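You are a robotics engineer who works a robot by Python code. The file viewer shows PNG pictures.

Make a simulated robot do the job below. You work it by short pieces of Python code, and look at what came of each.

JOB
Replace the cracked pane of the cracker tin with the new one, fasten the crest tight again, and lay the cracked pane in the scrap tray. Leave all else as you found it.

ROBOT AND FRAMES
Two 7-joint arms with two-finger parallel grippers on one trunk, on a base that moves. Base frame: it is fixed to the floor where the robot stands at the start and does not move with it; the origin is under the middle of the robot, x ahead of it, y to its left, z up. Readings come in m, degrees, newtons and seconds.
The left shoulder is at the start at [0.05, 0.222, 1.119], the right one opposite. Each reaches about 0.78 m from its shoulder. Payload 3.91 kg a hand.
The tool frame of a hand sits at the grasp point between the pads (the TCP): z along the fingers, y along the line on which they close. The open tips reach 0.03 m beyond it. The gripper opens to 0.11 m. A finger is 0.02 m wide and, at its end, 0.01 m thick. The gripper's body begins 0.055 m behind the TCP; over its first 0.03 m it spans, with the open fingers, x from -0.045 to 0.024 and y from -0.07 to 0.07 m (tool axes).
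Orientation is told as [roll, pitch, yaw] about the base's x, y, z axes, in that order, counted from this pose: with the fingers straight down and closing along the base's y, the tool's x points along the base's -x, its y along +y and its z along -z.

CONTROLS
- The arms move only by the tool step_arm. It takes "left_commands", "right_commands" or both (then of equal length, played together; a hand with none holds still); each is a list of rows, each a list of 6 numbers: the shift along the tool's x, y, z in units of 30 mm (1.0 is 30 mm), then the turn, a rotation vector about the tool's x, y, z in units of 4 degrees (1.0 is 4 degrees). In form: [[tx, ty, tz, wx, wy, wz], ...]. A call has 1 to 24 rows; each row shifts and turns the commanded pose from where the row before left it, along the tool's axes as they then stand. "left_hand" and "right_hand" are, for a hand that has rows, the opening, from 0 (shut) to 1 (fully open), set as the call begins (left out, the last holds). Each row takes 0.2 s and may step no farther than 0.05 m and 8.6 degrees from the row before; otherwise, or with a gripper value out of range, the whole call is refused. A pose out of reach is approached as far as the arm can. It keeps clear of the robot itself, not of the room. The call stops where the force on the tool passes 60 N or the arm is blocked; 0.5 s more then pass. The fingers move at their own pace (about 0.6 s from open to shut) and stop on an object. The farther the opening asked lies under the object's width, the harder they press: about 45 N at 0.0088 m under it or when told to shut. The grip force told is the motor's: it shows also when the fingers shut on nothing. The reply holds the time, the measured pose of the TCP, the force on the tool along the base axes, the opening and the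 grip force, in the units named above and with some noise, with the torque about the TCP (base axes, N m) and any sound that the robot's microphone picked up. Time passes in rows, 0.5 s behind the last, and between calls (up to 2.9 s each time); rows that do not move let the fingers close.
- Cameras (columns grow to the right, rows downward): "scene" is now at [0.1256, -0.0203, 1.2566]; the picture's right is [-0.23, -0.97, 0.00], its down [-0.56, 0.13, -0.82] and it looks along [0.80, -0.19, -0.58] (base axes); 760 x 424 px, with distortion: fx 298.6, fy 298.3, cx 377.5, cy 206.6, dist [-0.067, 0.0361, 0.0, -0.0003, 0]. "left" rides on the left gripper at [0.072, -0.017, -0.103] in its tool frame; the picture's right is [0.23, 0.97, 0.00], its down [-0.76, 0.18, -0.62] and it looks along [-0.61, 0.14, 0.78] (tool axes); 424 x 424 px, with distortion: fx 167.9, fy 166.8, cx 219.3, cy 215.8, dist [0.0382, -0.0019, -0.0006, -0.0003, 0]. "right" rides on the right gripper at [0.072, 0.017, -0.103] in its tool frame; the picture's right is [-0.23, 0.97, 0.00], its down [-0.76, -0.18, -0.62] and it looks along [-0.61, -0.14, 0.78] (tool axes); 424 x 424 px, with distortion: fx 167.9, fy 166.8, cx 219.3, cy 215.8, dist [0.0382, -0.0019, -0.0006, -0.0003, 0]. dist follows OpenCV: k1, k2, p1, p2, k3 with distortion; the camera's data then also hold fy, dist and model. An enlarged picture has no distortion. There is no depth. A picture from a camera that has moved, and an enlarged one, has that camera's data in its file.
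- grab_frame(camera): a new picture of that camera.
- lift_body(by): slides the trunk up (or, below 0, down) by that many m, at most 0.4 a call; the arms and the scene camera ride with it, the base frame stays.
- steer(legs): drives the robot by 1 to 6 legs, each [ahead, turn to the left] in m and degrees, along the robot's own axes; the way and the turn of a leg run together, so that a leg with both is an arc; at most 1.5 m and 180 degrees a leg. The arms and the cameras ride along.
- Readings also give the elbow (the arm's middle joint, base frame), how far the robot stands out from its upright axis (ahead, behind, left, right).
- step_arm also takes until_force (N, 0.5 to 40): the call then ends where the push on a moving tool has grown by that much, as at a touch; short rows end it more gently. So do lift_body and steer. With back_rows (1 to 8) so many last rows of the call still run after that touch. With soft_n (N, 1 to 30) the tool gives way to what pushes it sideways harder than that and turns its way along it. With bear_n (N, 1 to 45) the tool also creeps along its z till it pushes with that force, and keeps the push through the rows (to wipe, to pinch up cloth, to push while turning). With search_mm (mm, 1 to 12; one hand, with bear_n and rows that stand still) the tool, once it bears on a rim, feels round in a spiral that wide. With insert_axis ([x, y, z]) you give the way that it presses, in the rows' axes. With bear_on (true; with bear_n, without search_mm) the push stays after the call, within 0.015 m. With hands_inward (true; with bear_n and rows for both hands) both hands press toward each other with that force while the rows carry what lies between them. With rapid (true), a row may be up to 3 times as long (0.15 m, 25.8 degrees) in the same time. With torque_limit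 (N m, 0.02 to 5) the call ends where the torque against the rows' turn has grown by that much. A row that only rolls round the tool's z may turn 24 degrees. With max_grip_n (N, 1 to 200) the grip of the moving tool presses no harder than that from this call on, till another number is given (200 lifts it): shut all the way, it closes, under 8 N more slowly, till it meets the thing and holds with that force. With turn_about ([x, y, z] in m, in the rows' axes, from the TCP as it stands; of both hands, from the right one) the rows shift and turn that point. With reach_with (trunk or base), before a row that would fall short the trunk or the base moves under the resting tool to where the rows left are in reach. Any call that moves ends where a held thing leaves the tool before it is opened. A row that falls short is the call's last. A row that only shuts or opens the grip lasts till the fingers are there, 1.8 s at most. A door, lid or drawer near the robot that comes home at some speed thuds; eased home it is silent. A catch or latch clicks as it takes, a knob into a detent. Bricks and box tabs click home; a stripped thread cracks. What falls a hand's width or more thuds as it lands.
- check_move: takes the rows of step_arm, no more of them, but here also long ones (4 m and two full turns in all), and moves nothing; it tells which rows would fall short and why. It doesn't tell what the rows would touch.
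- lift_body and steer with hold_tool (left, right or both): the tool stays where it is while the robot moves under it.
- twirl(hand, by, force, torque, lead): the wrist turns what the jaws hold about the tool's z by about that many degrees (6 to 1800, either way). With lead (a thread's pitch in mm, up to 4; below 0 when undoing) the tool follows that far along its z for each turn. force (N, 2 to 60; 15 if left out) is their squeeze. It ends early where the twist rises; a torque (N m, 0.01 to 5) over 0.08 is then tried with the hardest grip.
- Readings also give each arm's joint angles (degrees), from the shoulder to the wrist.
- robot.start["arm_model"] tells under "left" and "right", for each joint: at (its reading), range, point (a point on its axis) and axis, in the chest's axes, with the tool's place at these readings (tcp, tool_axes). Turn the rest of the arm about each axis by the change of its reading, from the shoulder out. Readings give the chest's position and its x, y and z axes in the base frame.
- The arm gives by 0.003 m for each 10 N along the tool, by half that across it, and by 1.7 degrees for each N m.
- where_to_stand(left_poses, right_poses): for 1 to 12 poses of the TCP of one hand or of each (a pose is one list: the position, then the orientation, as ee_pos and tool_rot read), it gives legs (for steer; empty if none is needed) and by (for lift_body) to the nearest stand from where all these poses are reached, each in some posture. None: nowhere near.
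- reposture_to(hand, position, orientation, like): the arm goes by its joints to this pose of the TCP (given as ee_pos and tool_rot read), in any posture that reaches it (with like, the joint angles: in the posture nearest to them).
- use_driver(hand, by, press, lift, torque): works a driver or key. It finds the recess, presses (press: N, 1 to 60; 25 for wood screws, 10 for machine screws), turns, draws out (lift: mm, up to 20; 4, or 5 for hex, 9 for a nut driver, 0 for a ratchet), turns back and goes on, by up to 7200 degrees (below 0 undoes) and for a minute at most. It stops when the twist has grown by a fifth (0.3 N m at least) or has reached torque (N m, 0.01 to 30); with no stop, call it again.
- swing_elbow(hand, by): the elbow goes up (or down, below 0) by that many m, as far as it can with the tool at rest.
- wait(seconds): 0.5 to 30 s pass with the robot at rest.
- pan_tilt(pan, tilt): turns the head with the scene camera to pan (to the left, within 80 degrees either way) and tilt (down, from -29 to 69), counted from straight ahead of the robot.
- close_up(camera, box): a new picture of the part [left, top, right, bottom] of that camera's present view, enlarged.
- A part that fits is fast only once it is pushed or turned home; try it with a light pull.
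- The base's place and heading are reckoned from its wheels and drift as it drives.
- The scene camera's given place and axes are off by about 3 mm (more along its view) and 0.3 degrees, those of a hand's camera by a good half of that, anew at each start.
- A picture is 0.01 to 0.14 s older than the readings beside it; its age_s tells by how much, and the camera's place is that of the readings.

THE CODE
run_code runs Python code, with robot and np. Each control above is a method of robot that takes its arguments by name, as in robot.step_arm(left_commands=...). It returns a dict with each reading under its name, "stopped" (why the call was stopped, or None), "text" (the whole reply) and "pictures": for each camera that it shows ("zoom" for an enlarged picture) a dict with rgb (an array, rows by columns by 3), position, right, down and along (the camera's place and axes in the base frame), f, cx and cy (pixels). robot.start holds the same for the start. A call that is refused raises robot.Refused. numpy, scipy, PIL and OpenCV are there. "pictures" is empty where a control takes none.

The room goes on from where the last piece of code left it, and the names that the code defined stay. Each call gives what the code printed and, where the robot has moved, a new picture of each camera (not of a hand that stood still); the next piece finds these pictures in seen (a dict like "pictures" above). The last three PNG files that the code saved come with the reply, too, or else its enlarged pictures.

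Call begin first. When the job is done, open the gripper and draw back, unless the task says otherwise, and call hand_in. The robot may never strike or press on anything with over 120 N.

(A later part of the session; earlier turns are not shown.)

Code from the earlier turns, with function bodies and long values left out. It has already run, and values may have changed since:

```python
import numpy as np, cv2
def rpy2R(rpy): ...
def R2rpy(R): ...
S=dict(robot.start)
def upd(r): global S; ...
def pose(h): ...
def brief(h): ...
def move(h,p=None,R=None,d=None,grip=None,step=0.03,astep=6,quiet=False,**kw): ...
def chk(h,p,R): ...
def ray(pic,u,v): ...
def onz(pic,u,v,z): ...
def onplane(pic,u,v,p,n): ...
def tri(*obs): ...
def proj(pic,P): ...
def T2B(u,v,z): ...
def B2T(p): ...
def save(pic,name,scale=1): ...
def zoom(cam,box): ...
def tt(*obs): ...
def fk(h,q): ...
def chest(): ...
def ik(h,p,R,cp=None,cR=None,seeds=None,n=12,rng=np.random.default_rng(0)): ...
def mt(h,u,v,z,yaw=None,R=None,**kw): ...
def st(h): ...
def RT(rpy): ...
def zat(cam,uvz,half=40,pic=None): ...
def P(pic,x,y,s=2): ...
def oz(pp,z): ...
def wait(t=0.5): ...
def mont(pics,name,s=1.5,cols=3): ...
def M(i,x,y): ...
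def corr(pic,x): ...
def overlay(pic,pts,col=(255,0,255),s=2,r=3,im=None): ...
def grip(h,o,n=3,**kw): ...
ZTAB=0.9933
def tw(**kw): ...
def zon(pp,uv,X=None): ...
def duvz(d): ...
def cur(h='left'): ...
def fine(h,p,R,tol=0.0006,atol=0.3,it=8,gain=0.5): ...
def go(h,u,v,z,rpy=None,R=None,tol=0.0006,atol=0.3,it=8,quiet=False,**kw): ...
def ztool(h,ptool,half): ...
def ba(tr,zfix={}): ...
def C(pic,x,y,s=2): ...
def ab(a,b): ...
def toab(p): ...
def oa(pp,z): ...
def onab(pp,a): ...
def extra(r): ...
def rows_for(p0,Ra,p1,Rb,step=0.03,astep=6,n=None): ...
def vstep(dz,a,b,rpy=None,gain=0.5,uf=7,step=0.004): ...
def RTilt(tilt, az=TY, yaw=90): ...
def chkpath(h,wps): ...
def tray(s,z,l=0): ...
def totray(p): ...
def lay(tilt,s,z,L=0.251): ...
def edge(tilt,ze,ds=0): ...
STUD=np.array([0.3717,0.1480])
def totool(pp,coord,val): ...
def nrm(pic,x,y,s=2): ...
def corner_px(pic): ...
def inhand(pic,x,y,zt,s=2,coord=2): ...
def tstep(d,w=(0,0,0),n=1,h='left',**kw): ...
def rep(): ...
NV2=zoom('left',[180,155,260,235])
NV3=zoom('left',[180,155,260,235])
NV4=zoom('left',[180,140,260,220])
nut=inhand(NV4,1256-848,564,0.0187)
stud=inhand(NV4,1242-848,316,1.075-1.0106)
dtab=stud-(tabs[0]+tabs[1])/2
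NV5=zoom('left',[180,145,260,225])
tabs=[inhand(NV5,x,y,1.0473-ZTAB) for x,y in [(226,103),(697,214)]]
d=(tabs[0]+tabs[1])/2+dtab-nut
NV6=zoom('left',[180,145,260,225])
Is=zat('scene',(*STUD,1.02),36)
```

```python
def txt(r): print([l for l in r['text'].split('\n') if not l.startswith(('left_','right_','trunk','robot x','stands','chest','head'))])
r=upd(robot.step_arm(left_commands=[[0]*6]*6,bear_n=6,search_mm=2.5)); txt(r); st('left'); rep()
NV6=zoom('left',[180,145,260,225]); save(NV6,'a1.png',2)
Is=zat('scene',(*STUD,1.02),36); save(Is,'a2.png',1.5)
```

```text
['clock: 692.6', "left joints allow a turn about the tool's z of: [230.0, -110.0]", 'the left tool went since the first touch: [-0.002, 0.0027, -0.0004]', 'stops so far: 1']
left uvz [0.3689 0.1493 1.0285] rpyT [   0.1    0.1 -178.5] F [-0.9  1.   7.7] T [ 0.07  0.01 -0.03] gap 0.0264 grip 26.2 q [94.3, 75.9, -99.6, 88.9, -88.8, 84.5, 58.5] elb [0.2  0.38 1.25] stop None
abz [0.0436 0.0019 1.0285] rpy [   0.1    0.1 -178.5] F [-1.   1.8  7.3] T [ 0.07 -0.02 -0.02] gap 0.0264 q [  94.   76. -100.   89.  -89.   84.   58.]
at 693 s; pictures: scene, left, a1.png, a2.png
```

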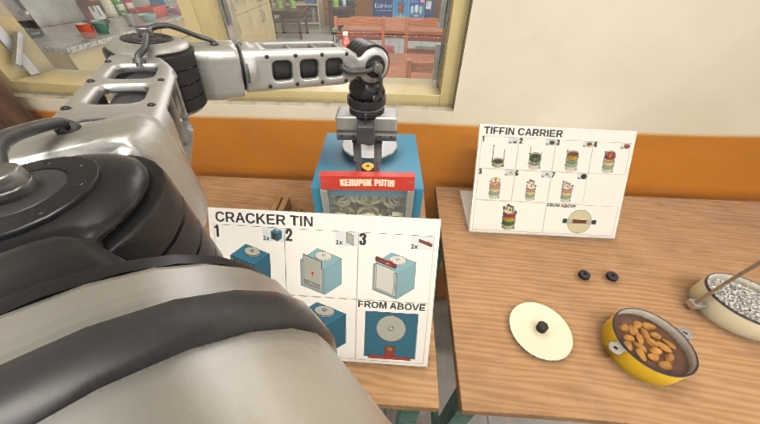

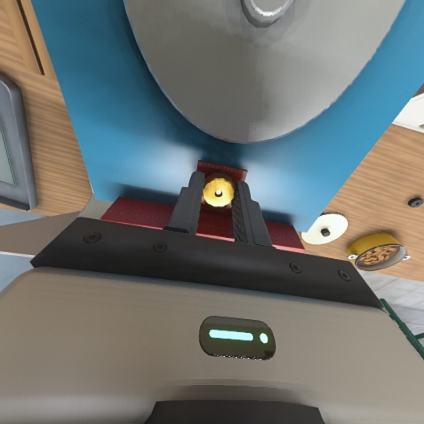

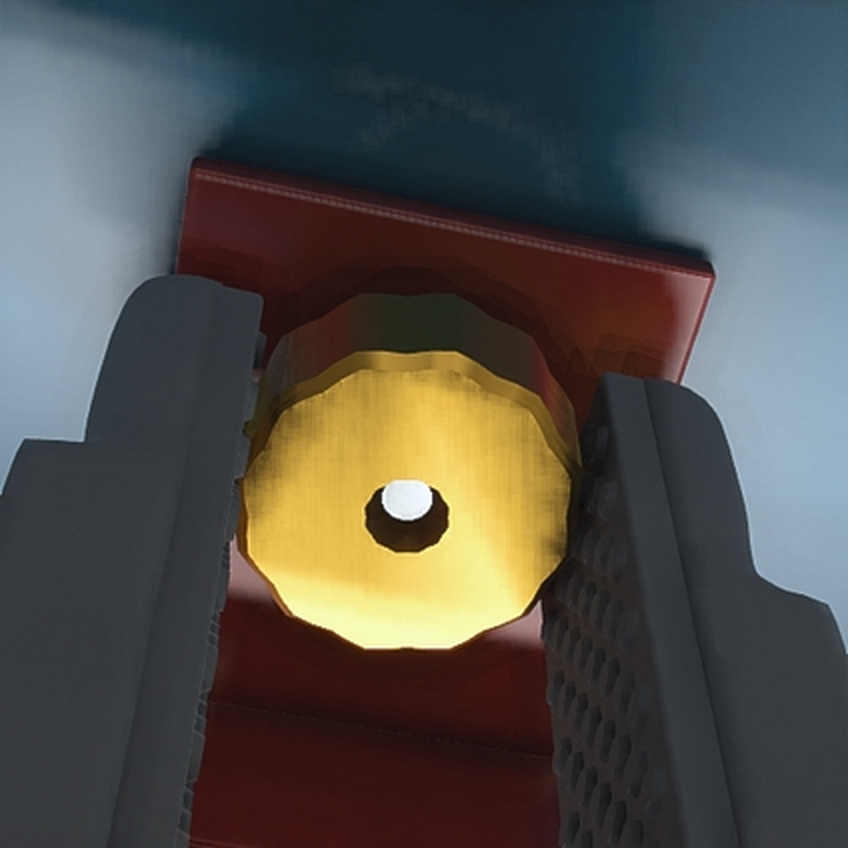

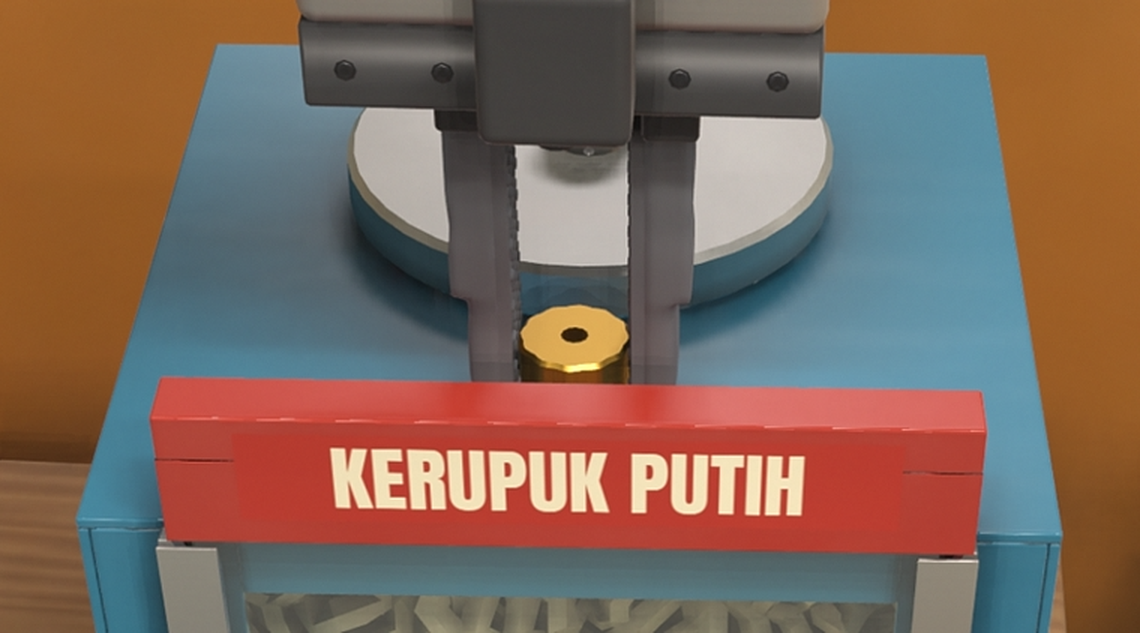

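```python
r=upd(robot.step_arm(left_commands=[[0,0,0,0,0,1.75]]*20,bear_n=4,torque_limit=0.15)); txt(r); rep()
NV7=zoom('left',[180,145,260,225]); save(NV7,'a1.png',2)
Is=zat('scene',(*STUD,1.02),36); save(Is,'a2.png',1.5)
```

```text
['clock: 697.9', "left joints allow a turn about the tool's z of: [90.0, -250.0]", 'stops so far: 1']
abz [0.0438 0.0019 1.0282] rpy [ 0.1  0.1 42. ] F [0.1 0.5 2.5] T [-0.01 -0.01  0.01] gap 0.0264 q [ 89.  76. -93.  89. -90.  86. -81.]
at 699 s; pictures: scene, left, a1.png, a2.png
```

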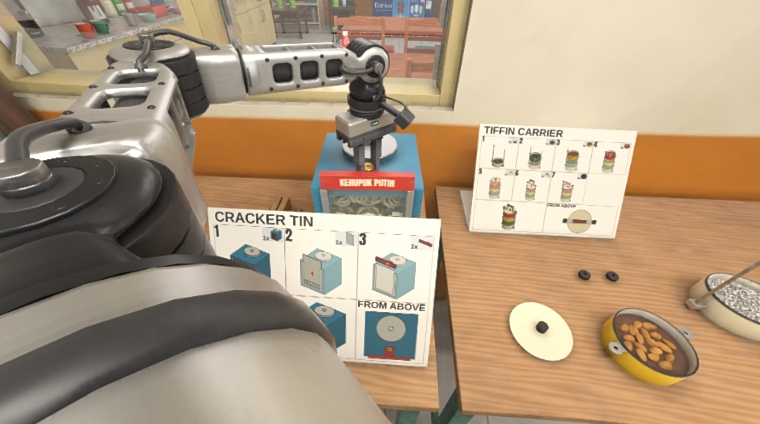

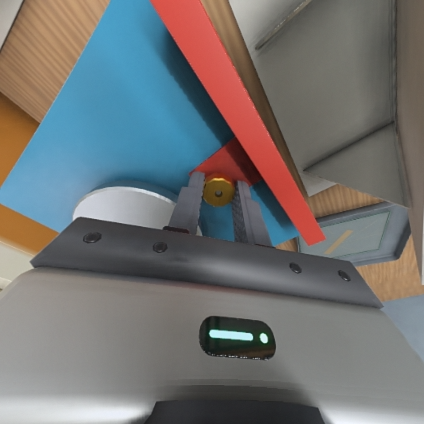

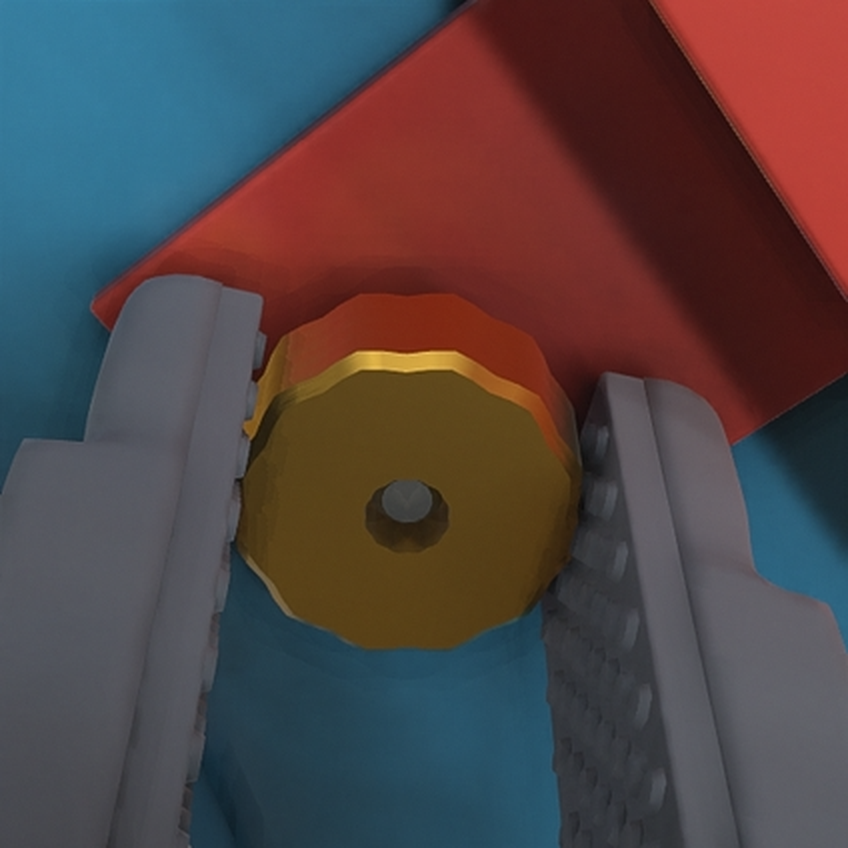

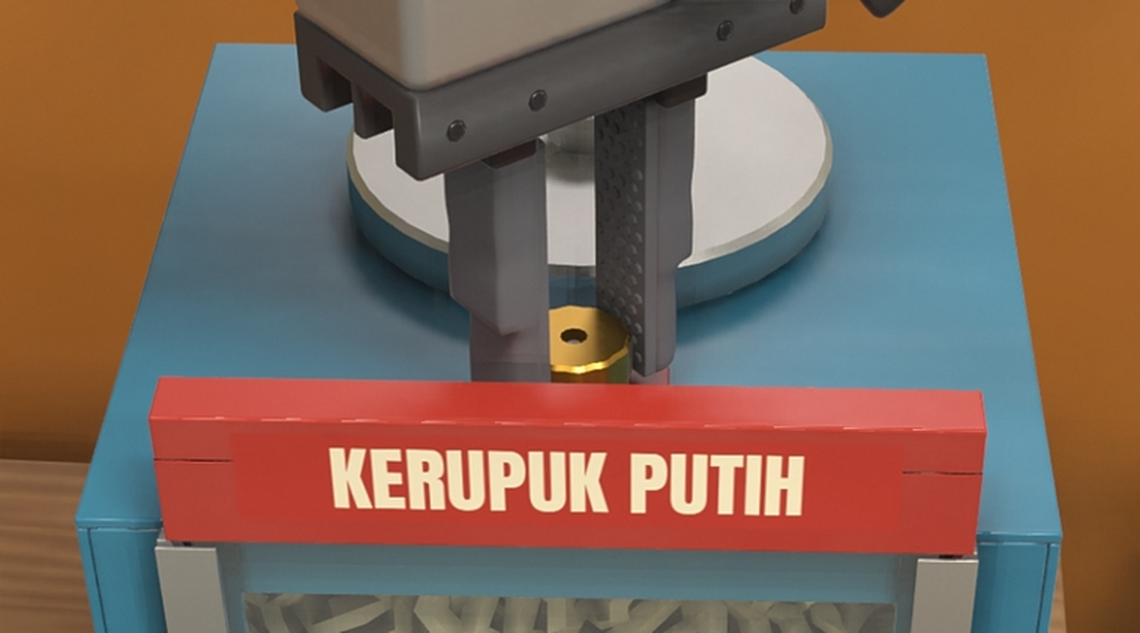

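```python
grip('left',0.036/0.11,n=3)
tstep([0,0,-0.0025]); tstep([0,0,0],w=[0,0,-140],n=18); rep()
NV8=zoom('left',[180,145,260,225])
tw(by=1080,force=15,lead=1.0)
wait(0.5)
NV9=zoom('left',[180,145,260,225]); mont([NV8,NV9],'a1.png',2,2)
Is=zat('scene',(*STUD,1.02),36); save(Is,'a2.png',1.5)
```

```text
abz [0.0431 0.0026 1.0306] rpy [   0.1   -0.2 -177.9] F [-0.5  0.   0.2] T [-0.04 -0.01  0.01] gap 0.0364 q [ 87.  76. -90.  89. -90.  87.  59.]
['clock: 777.5', 'stops so far: 1', 'fingers rolled: 930.0', 'strokes: 6', 'stopped: the grip shut on nothing']
left uvz [0.369  0.1501 1.0419] rpyT [  0.9   0.5 151. ] F [ 0.3  0.  -0.1] T [ 0.   -0.01 -0.04] gap 0.0 grip 34.4 q [52.8, 72.7, -45.6, 89.2, -100.0, 97.5, 27.1] elb [0.19 0.38 1.2 ] stop the grip shut on nothing
at 778 s; pictures: scene, right, left, a1.png, a2.png
```

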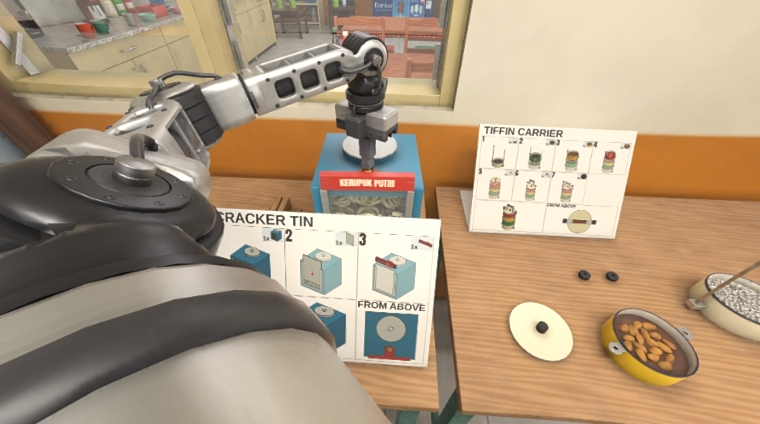

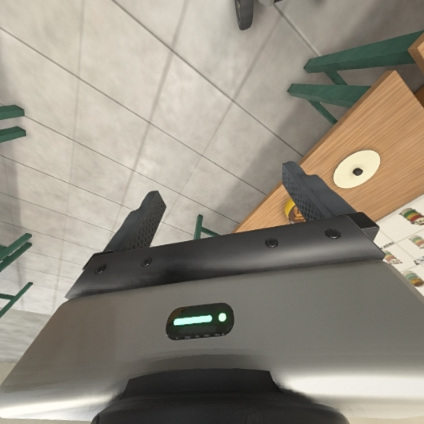

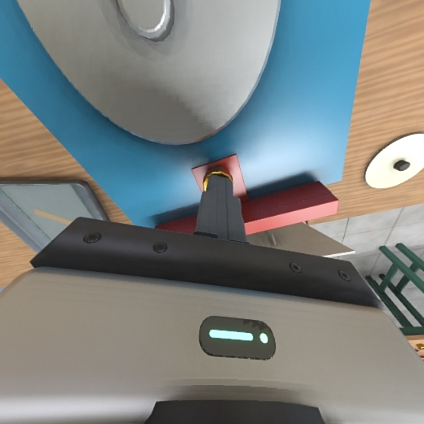

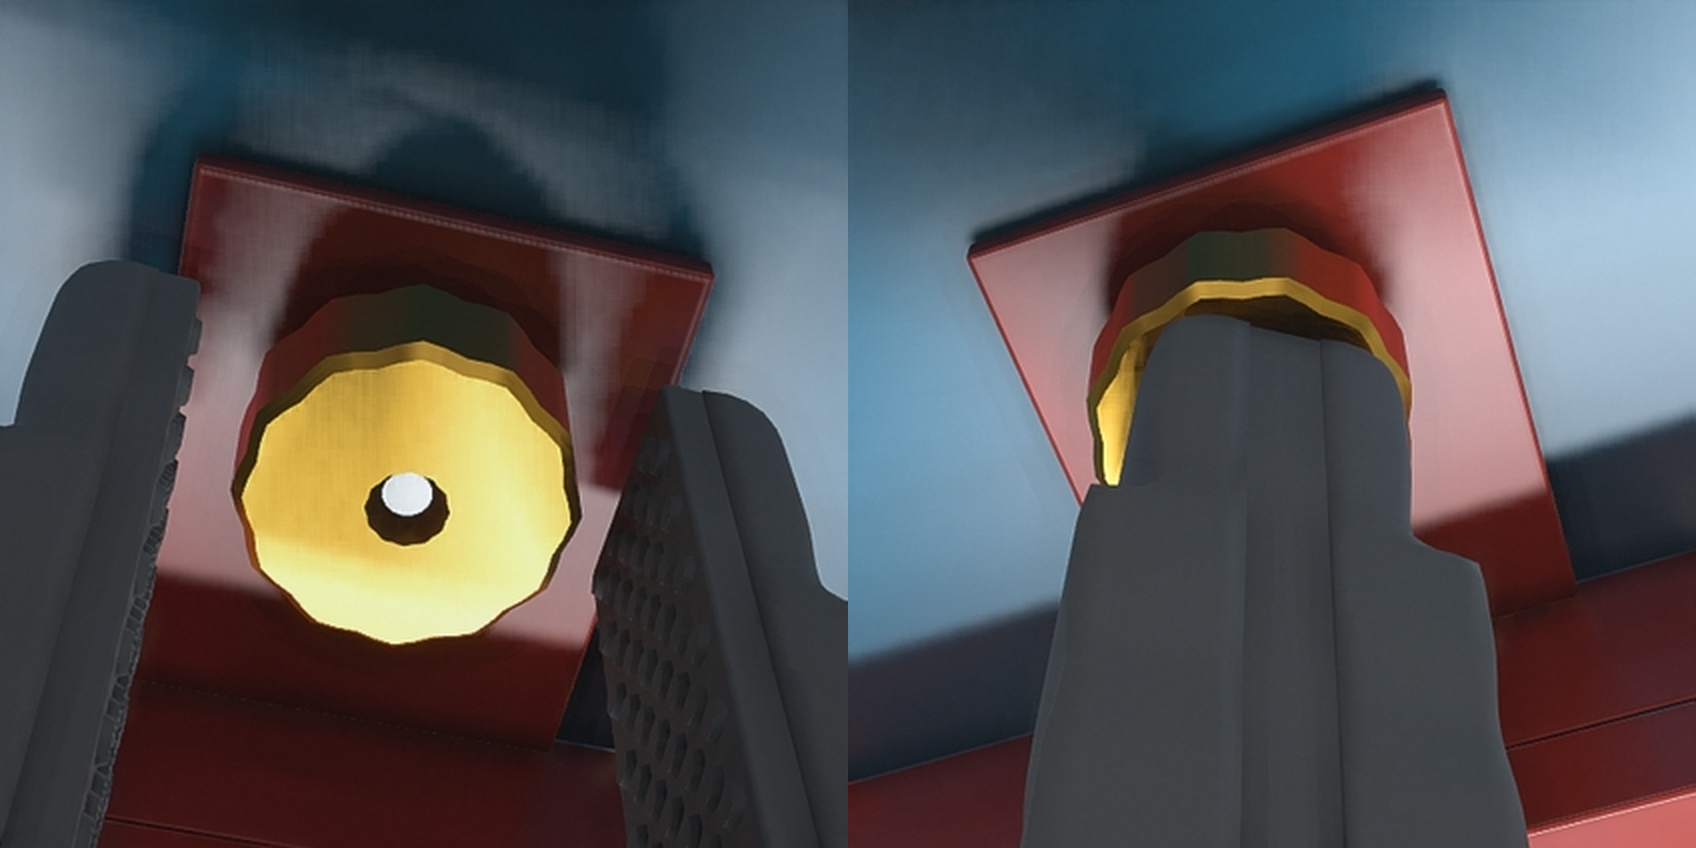

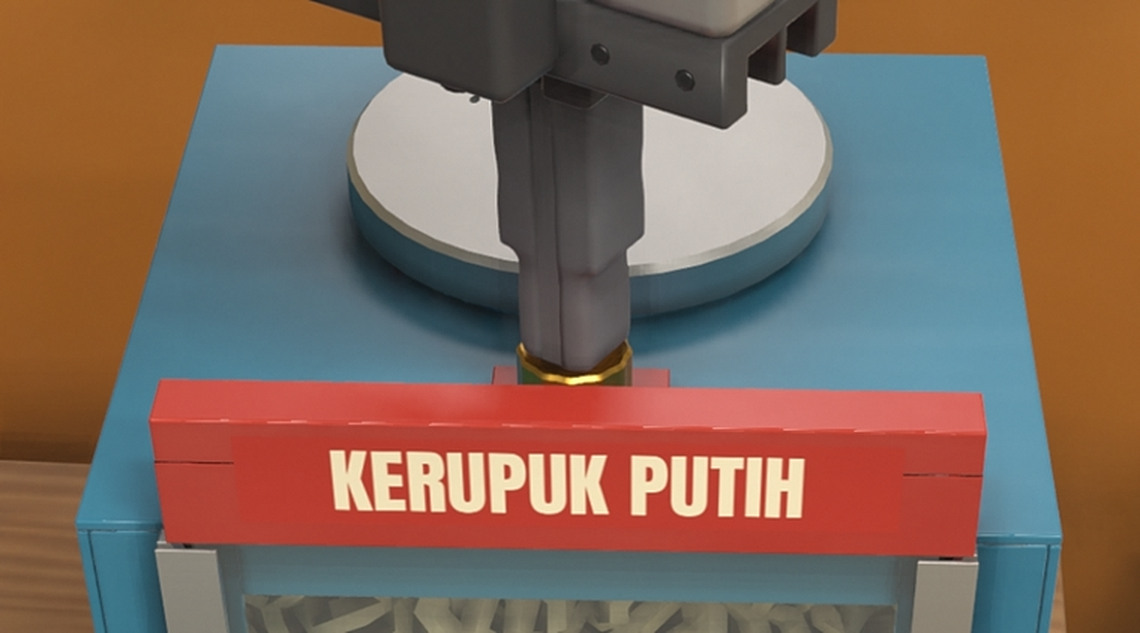

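```python
grip('left',0.036/0.11,n=4)
upd(robot.swing_elbow(hand='left',by=0.06))
move('left',R=RT([0,0,240]),quiet=True); rep()
NV10=zoom('left',[180,145,260,225]); save(NV10,'a1.png',2)
Is=zat('scene',(*STUD,1.02),36); save(Is,'a2.png',1.5)
```

```text
abz [0.0429 0.0026 1.0406] rpy [   0.    -0.2 -120.2] F [-0.2 -0.1 -0.1] T [ 0.03 -0.02  0.  ] gap 0.036 q [ 94.  76. -97.  89. -89.  87. 117.]
at 785 s; pictures: scene, left, a1.png, a2.png
```

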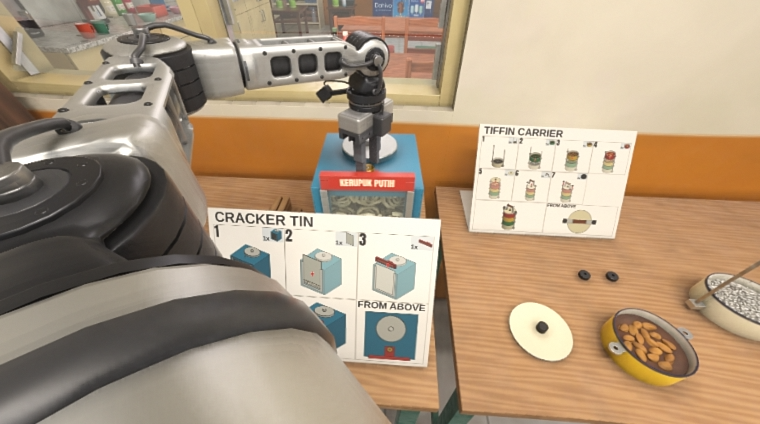

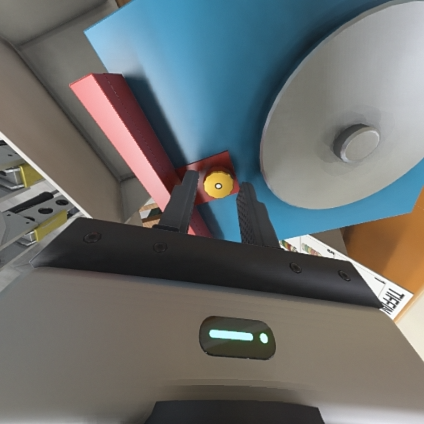

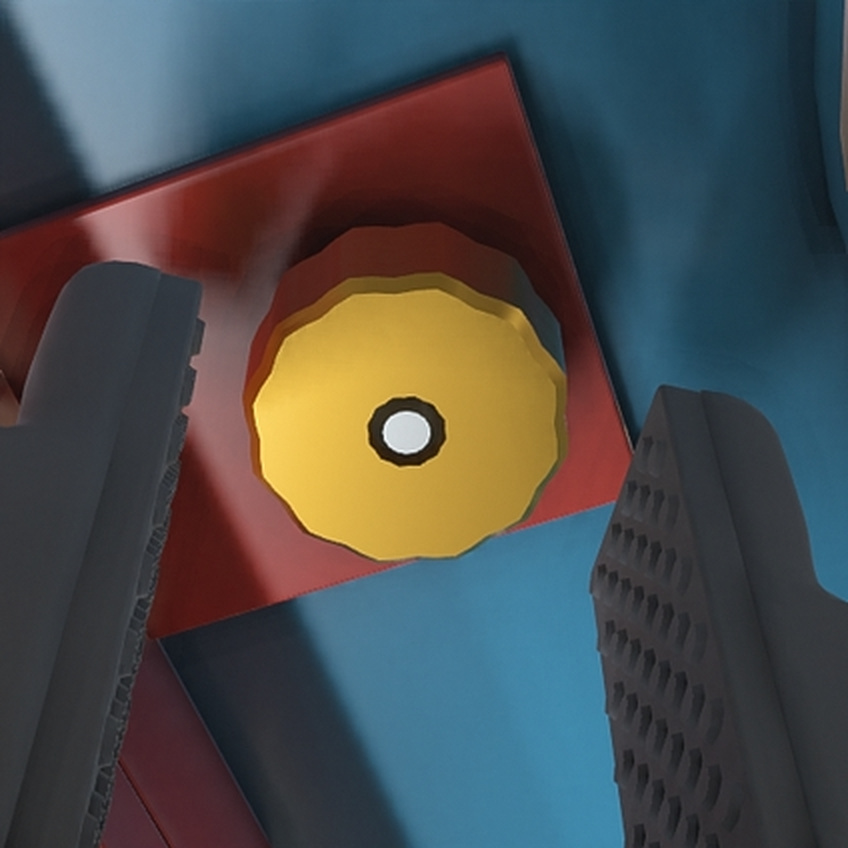

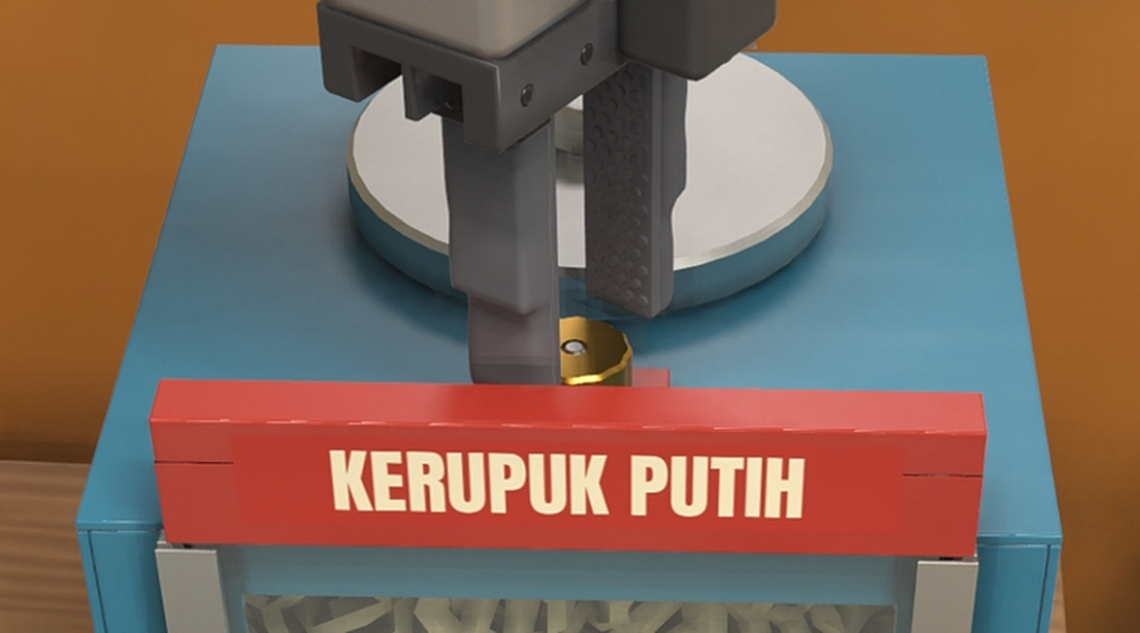

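```python
c=inhand(NV10,407,431,1.0408-1.0095); print(c)
tstep([c[0],c[1]-0.0003,0.0135],n=6,until_force=4); rep()
def stroke(deg=150,tl=0.12,g=30,per=6):
    grip('left',0.0,n=5,max_grip_n=g); wait(0.5)
    y0=S['left_joint angles'][6]; gap=S['left_finger_gap']
    n=int(deg/per)
    r=tstep([0,0,deg/360*0.001],w=[0,0,deg],n=n,torque_limit=tl) if n<=24 else None
    txt(r); t=y0-S['left_joint angles'][6]; print('turned',round(t,1),'gap',gap,'Tz',S['left_wrist_torque']); rep()
    return r,t
def back(t):
    grip('left',0.036/0.11,n=3)
    if t>1: tstep([0,0,0],w=[0,0,-t],n=int(np.ceil(t/8)))
    wait(0.5)
for i in range(4):
    r,t=stroke(144)
    if r['stopped']: break
    back(t)
NV11=zoom('left',[180,145,260,225]); save(NV11,'a1.png',2)
Is=zat('scene',(*STUD,1.02),36); save(Is,'a2.png',1.5)
```

```text
[-0.0002  0.0002  0.0313]
abz [0.0428 0.003  1.0277] rpy [   0.    -0.2 -120.2] F [ 0.1 -0.3  0.2] T [-0.02 -0.01  0.02] gap 0.036 q [  97.   76. -103.   89.  -88.   84.  117.]
['clock: 794.6', "left joints allow a turn about the tool's z of: [140.0, -190.0]", 'stops so far: 1']
turned 143.7 gap 0.0263 Tz [0.01, -0.04, 0.04]
abz [0.0425 0.0026 1.0274] rpy [-0.1 -0.3 96. ] F [ 0.1 -0.2  0.4] T [-0.01 -0.01 -0.02] gap 0.0263 q [ 93.  76. -99.  89. -89.  85. -27.]
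['clock: 808.1', "left joints allow a turn about the tool's z of: [140.0, -200.0]", 'stops so far: 1']
turned 144.0 gap 0.0269 Tz [0.05, -0.02, 0.01]
abz [0.0433 0.0018 1.0272] rpy [ 0.1  0.2 95.4] F [-0.1 -2.5 -0.2] T [-0.02  0.07  0.04] gap 0.0269 q [ 92.  76. -98.  89. -89.  84. -27.]
{'stopped in row 15 (left hand)': 'the torque grew by the amount asked; the commanded pose is now the measured one'}
['clock: 821.3', "left joints allow a turn about the tool's z of: [200.0, -140.0]", 'stops so far: 1', 'stopped in row 15 (left hand): the torque grew by the amount asked; the commanded pose is now the measured one']
turned 84.7 gap 0.027 Tz [0.02, -0.02, -0.09]
abz [0.0445 0.0029 1.0267] rpy [ -0.2   0.  155. ] F [-0.4  0.1  0.3] T [ 0.02  0.02 -0.02] gap 0.027 q [  94.   76. -100.   89.  -89.   84.   32.]
at 822 s; pictures: scene, left, a1.png, a2.png
```

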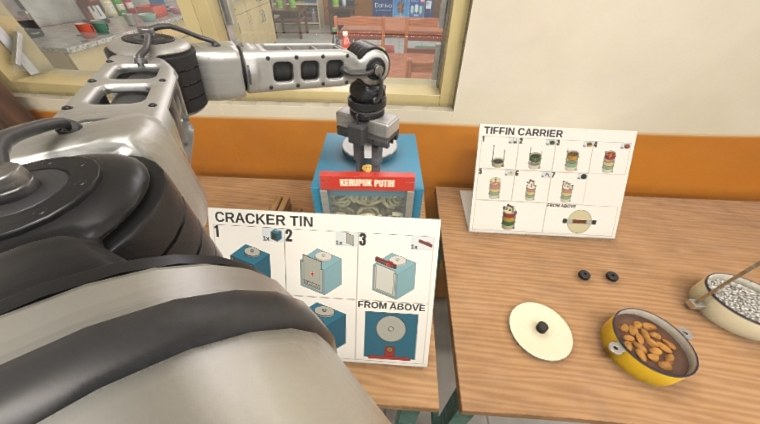

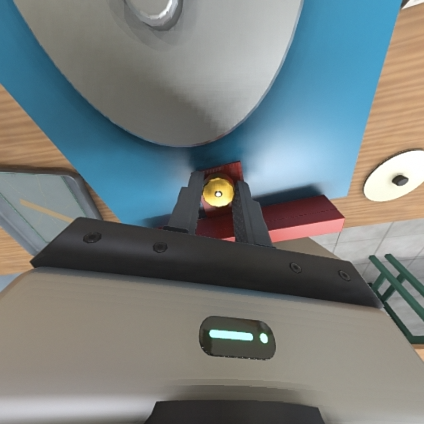

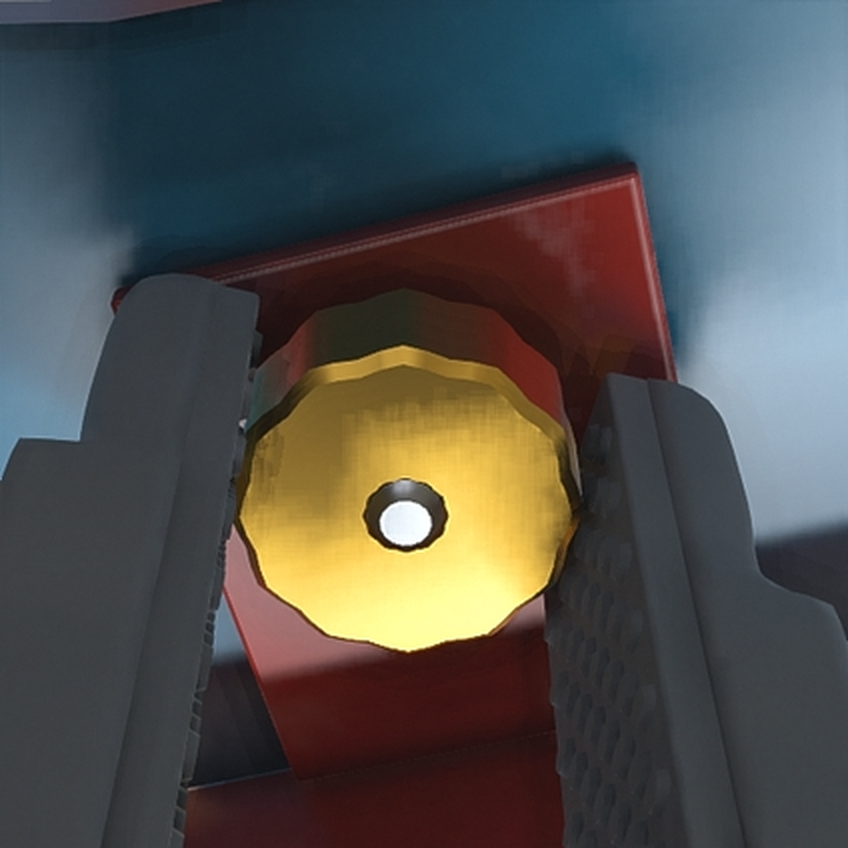

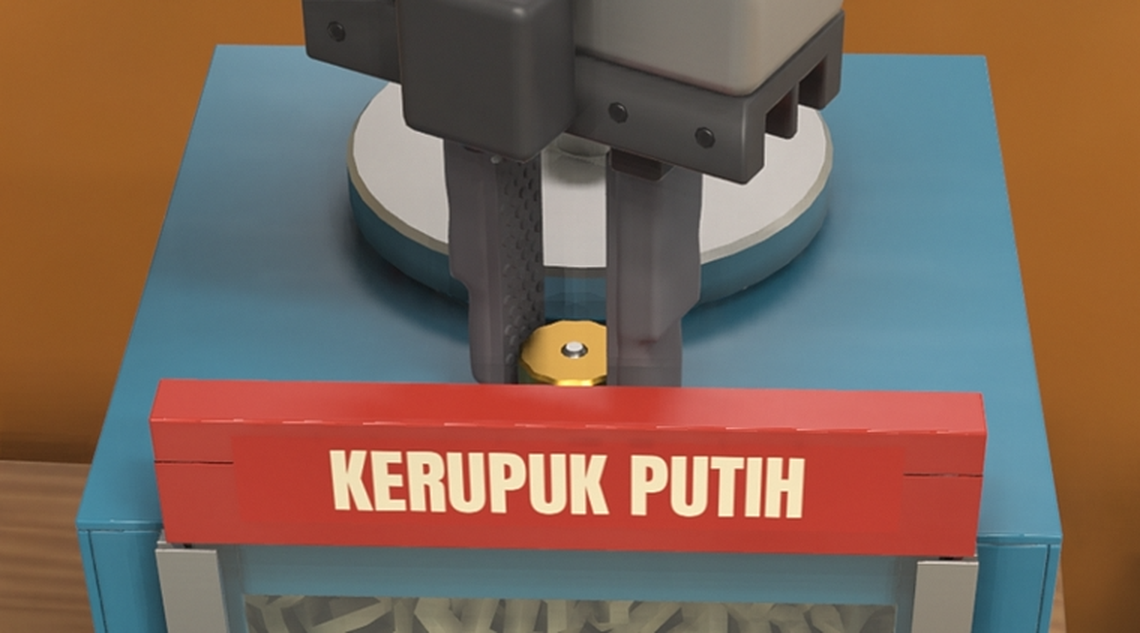

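```python
grip('left',0.036/0.11,n=3); wait(0.5)
grip('left',0.0,n=5,max_grip_n=200); wait(0.5); st('left')
def tz(n=4):
    v=[]
    for i in range(n): wait(0.5); v.append(S['left_wrist_torque'][2])
    return np.mean(v)
print(tz())
for i in range(12):
    r=tstep([0,0,0],w=[0,0,2],n=2); T=tz(3)
    print(i,S['left_joint angles'][6],round(T,3),S['left_mean force'],S['left_finger_gap'],[l for l in r['text'].split('\n') if 'sound' in l or 'heard' in l])
    if abs(T)>0.3: break
NV12=zoom('left',[180,145,260,225]); save(NV12,'a1.png',2)
Is=zat('scene',(*STUD,1.02),36); save(Is,'a2.png',1.5)
```

```text
left uvz [0.3691 0.1493 1.0313] rpyT [ -0.2   0.1 155. ] F [-0.2  1.1  4.6] T [ 0.05  0.04 -0.03] gap 0.0268 grip 45.2 q [94.4, 75.8, -99.4, 88.8, -88.8, 84.9, 32.1] elb [0.2  0.38 1.25] stop None
-0.0075
0 30.2 0.04 [0.19, 0.74, 3.72] 0.0268 []
1 28.3 0.053 [0.22, 0.38, 3.92] 0.0268 []
2 26.5 0.06 [-0.2, 0.88, 4.12] 0.0268 []
3 24.6 0.06 [0.07, 1.1, 4.03] 0.0268 []
4 22.4 0.05 [-0.46, 0.8, 3.61] 0.0268 []
5 20.6 0.033 [0.03, 0.9, 3.69] 0.0268 []
6 18.5 0.057 [-0.15, 0.67, 3.97] 0.0268 []
7 16.6 0.077 [-0.11, 0.51, 3.93] 0.0268 []
8 14.5 0.063 [0.12, 0.37, 4.07] 0.0268 []
9 12.5 0.08 [0.53, 0.42, 4.2] 0.0268 []
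10 10.6 0.063 [0.2, 0.7, 6.34] 0.0268 []
11 8.3 0.053 [0.65, 0.26, 5.66] 0.0268 []
at 854 s; pictures: scene, left, a1.png, a2.png
```

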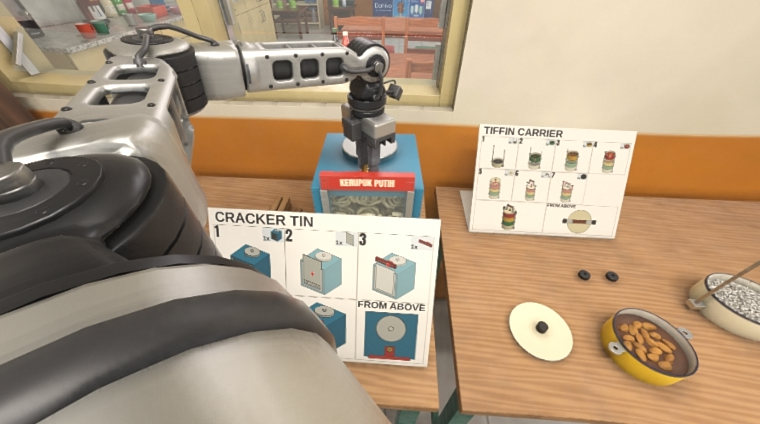

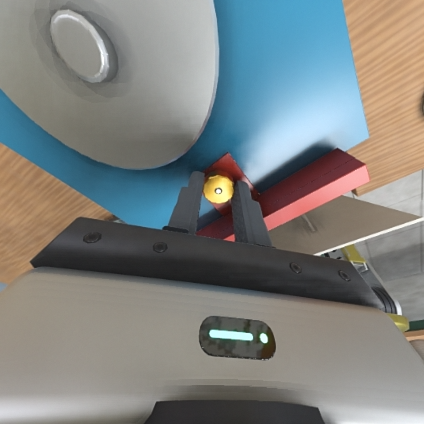

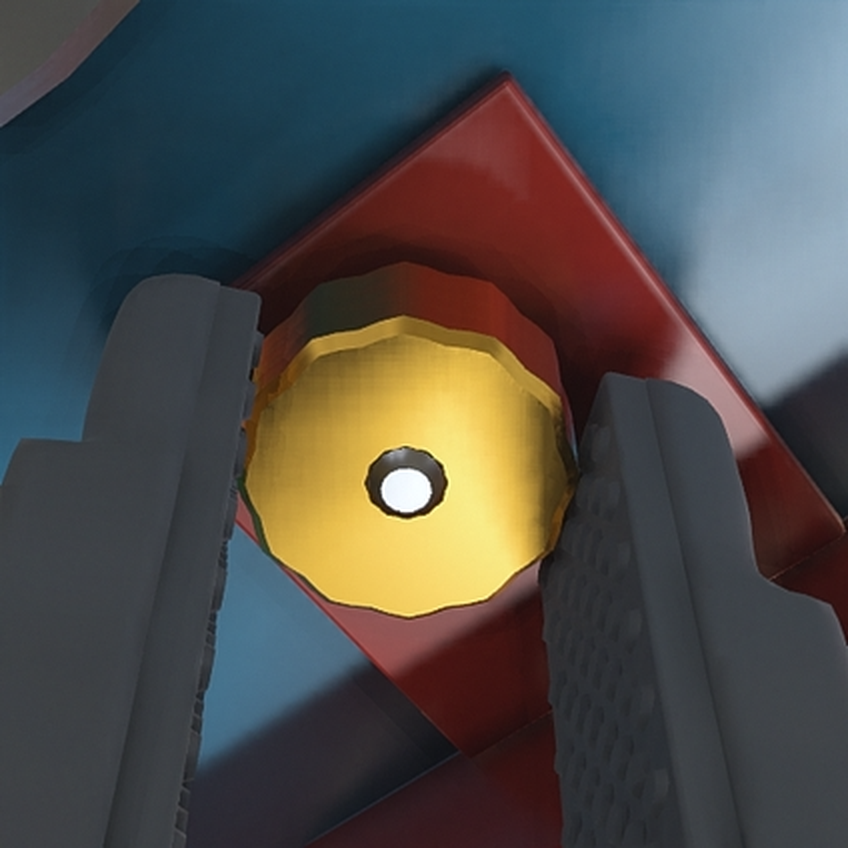

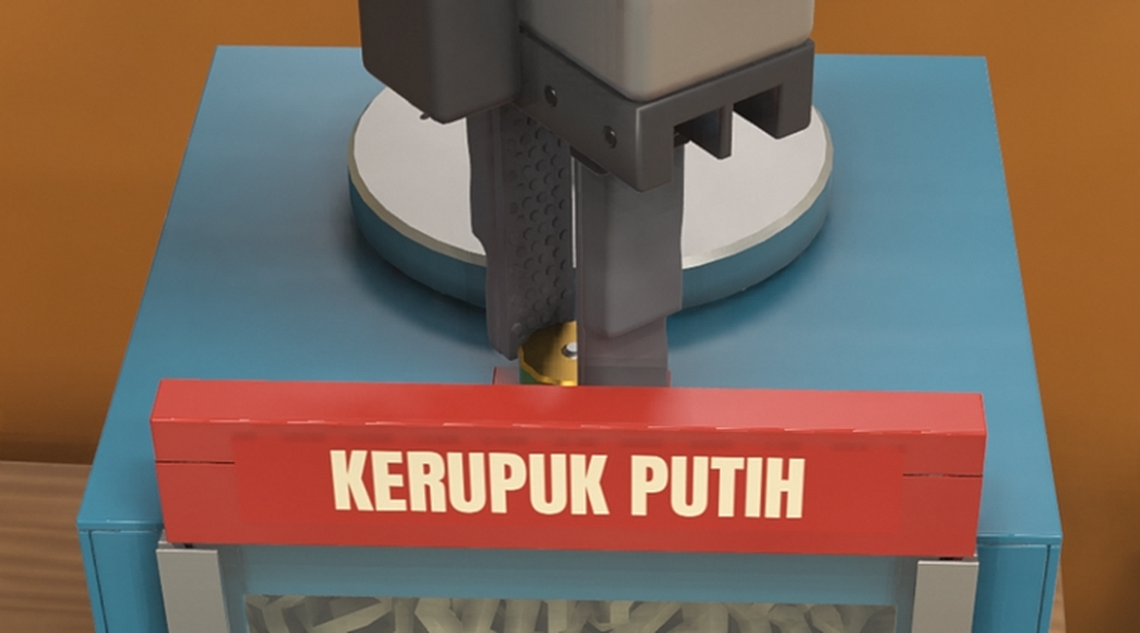

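```python
grip('left',0.036/0.11,n=3); wait(0.5); st('left')
tstep([0,0,0],w=[0,0,-90],n=12); wait(0.5)
dz=cur()[2]-1.026
tstep([0,0,dz],n=3,until_force=4); wait(0.5); st('left')
grip('left',0.0,n=5,max_grip_n=40); wait(0.5); st('left')
for i in range(16):
    r=tstep([0,0,0],w=[0,0,5],n=3); T=tz(3)
    print(i,S['left_joint angles'][6],round(T,3),S['left_mean force'],S['left_finger_gap'],round(cur()[2],4))
    if abs(T)>0.25: break
NV12=zoom('left',[180,145,260,225]); save(NV12,'a1.png',2)
Is=zat('scene',(*STUD,1.02),36); save(Is,'a2.png',1.5)
```

```text
left uvz [0.3697 0.1497 1.0362] rpyT [ -0.1   0.  131.1] F [0.  0.7 0.5] T [-0.01 -0.01 -0.01] gap 0.0358 grip 0.1 q [93.8, 76.0, -97.7, 89.1, -89.1, 85.9, 8.4] elb [0.2  0.38 1.25] stop None
left uvz [0.3693 0.1495 1.0258] rpyT [   0.1    0.  -139. ] F [-0.7 -0.3  0.4] T [0.01 0.03 0.  ] gap 0.0358 grip 0.1 q [93.4, 75.9, -99.0, 88.9, -89.1, 84.2, 98.0] elb [0.2  0.38 1.25] stop None
left uvz [0.369  0.1497 1.0258] rpyT [   0.    0. -139.] F [-1.3  0.2  0.1] T [ 0.02 -0.03  0.03] gap 0.027 grip 37.9 q [93.4, 75.9, -99.0, 89.0, -89.1, 84.3, 98.1] elb [0.2  0.38 1.25] stop None
0 93.3 0.067 [0.17, -0.65, -0.19] 0.027 1.0258
1 88.3 0.053 [-0.18, -0.08, 0.21] 0.027 1.0258
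2 83.2 0.087 [-0.2, 0.09, -0.11] 0.027 1.0258
3 78.3 0.05 [-0.51, 0.68, -0.62] 0.027 1.0258
4 73.3 0.063 [-1.48, 0.58, -3.35] 0.027 1.0258
5 68.4 0.063 [-1.85, 0.67, -3.3] 0.027 1.0258
6 63.1 0.08 [-1.09, 0.38, -0.43] 0.027 1.0258
7 58.1 0.067 [-0.92, 0.52, -0.15] 0.027 1.0258
8 53.2 0.077 [-1.08, 0.21, -0.45] 0.027 1.0258
9 48.3 0.087 [-0.63, -0.04, -0.49] 0.027 1.0258
10 43.1 0.093 [-1.09, 0.07, -0.19] 0.027 1.0258
11 38.0 0.103 [-1.62, 0.7, -3.31] 0.027 1.0258
12 33.3 0.103 [-0.94, -0.44, -3.04] 0.027 1.0287
13 28.1 0.083 [0.03, -0.42, -0.08] 0.0267 1.0288
14 23.3 0.093 [-0.65, 0.49, -0.29] 0.0266 1.0288
15 18.1 0.11 [-0.83, -0.46, -0.59] 0.0261 1.0289
at 902 s; pictures: scene, left, a1.png, a2.png
```

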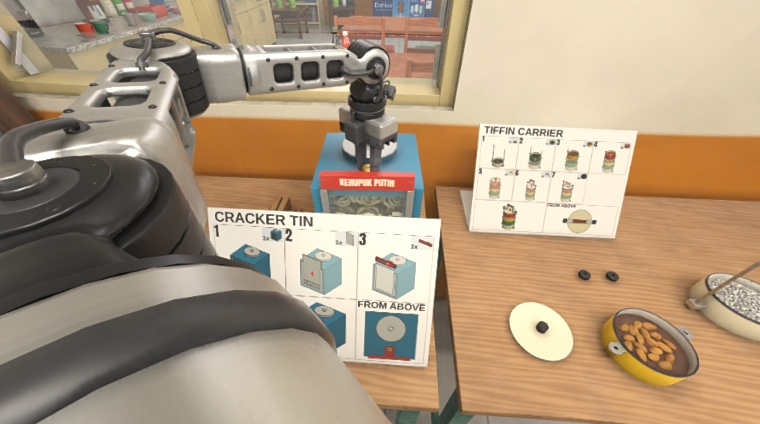

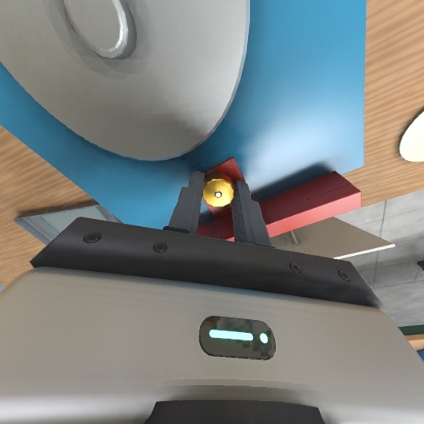

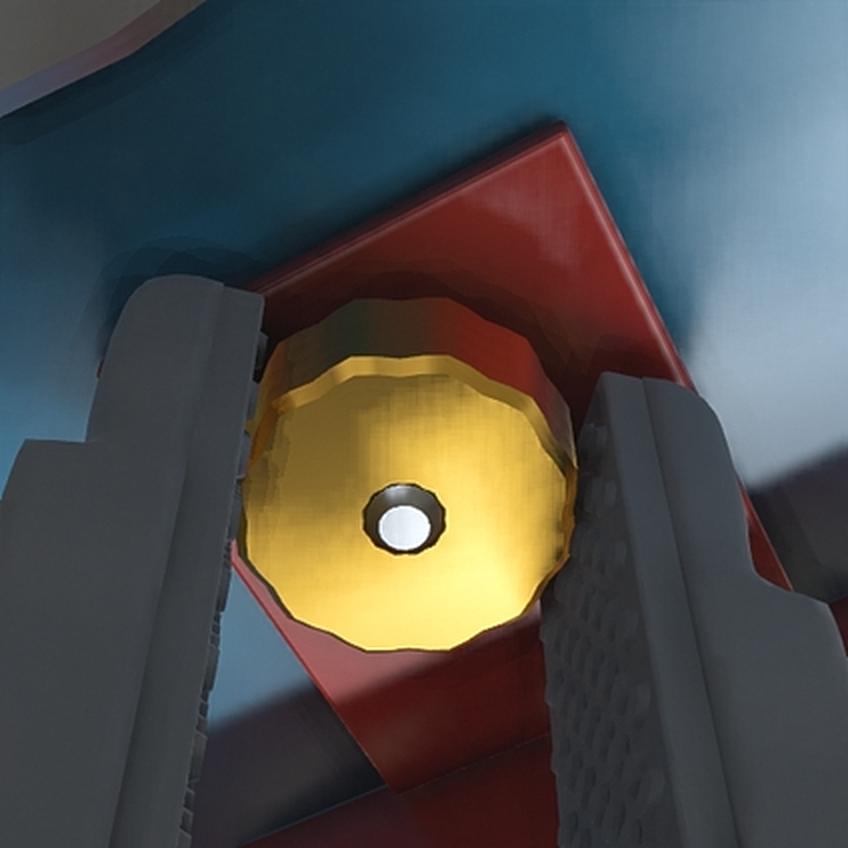

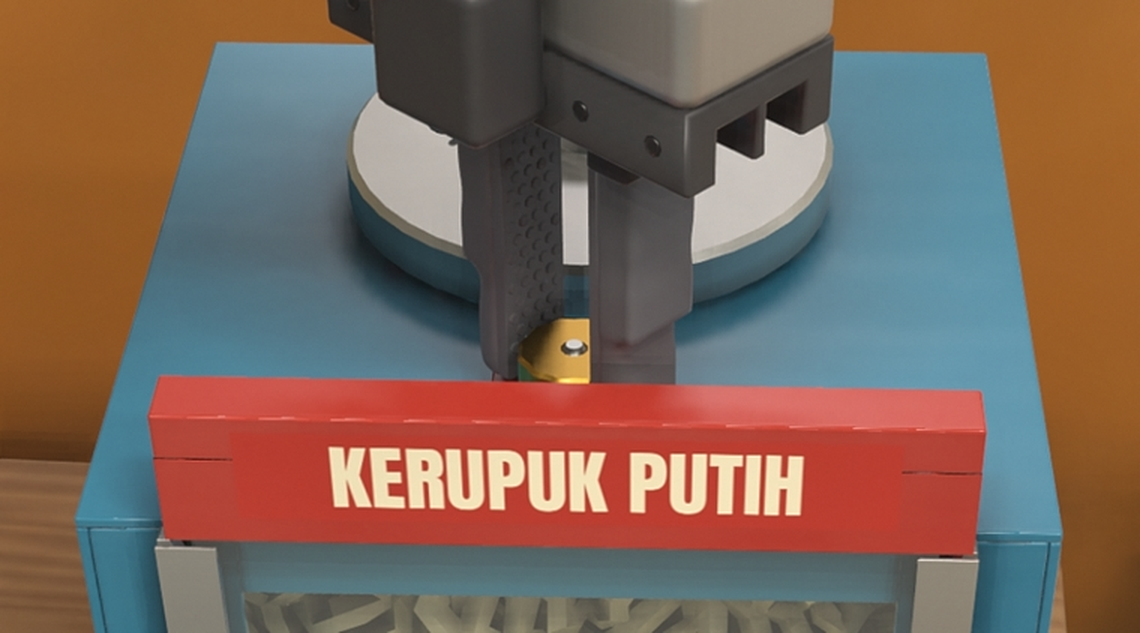

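```python
pics=[zoom('left',[195,165,245,215])]
for i in range(12):
    r=tstep([0,0,0],w=[0,0,5],n=3); T=tz(4)
    print(i,S['left_joint angles'][6],round(T,3),S['left_mean force'],S['left_finger_gap'],round(cur()[2],4))
    if i%3==2: pics.append(zoom('left',[195,165,245,215]))
    if abs(T)>0.25: break
pics.append(zoom('left',[195,165,245,215]))
mont(pics,'a1.png',1,3)
Is=zat('scene',(*STUD,1.02),36); save(Is,'a2.png',1.5)
```

```text
0 13.1 0.09 [-1.32, -2.15, -0.21] 0.0261 1.0289
1 8.2 0.092 [-0.75, 0.49, -0.32] 0.0261 1.0289
2 3.3 0.11 [-1.06, 0.14, -0.27] 0.0261 1.0289
3 -1.6 0.103 [-1.21, 0.06, -0.18] 0.0261 1.0265
4 -6.8 0.128 [-0.77, 0.25, -0.25] 0.0261 1.0265
5 -11.9 0.125 [-1.82, -2.18, -0.67] 0.0261 1.0265
6 -16.8 0.148 [-1.39, -1.9, -0.33] 0.0262 1.0265
7 -21.9 0.16 [-0.64, 0.08, -0.74] 0.0262 1.0265
8 -26.9 0.173 [-0.92, 0.5, -0.65] 0.0262 1.0265
9 -32.1 0.145 [-1.28, -2.0, -0.42] 0.0262 1.0265
10 -36.9 0.14 [-0.91, 0.51, 0.38] 0.0262 1.0265
11 -42.1 0.158 [-1.11, 0.49, -0.36] 0.0262 1.0265
at 937 s; pictures: scene, left, a1.png, a2.png
```

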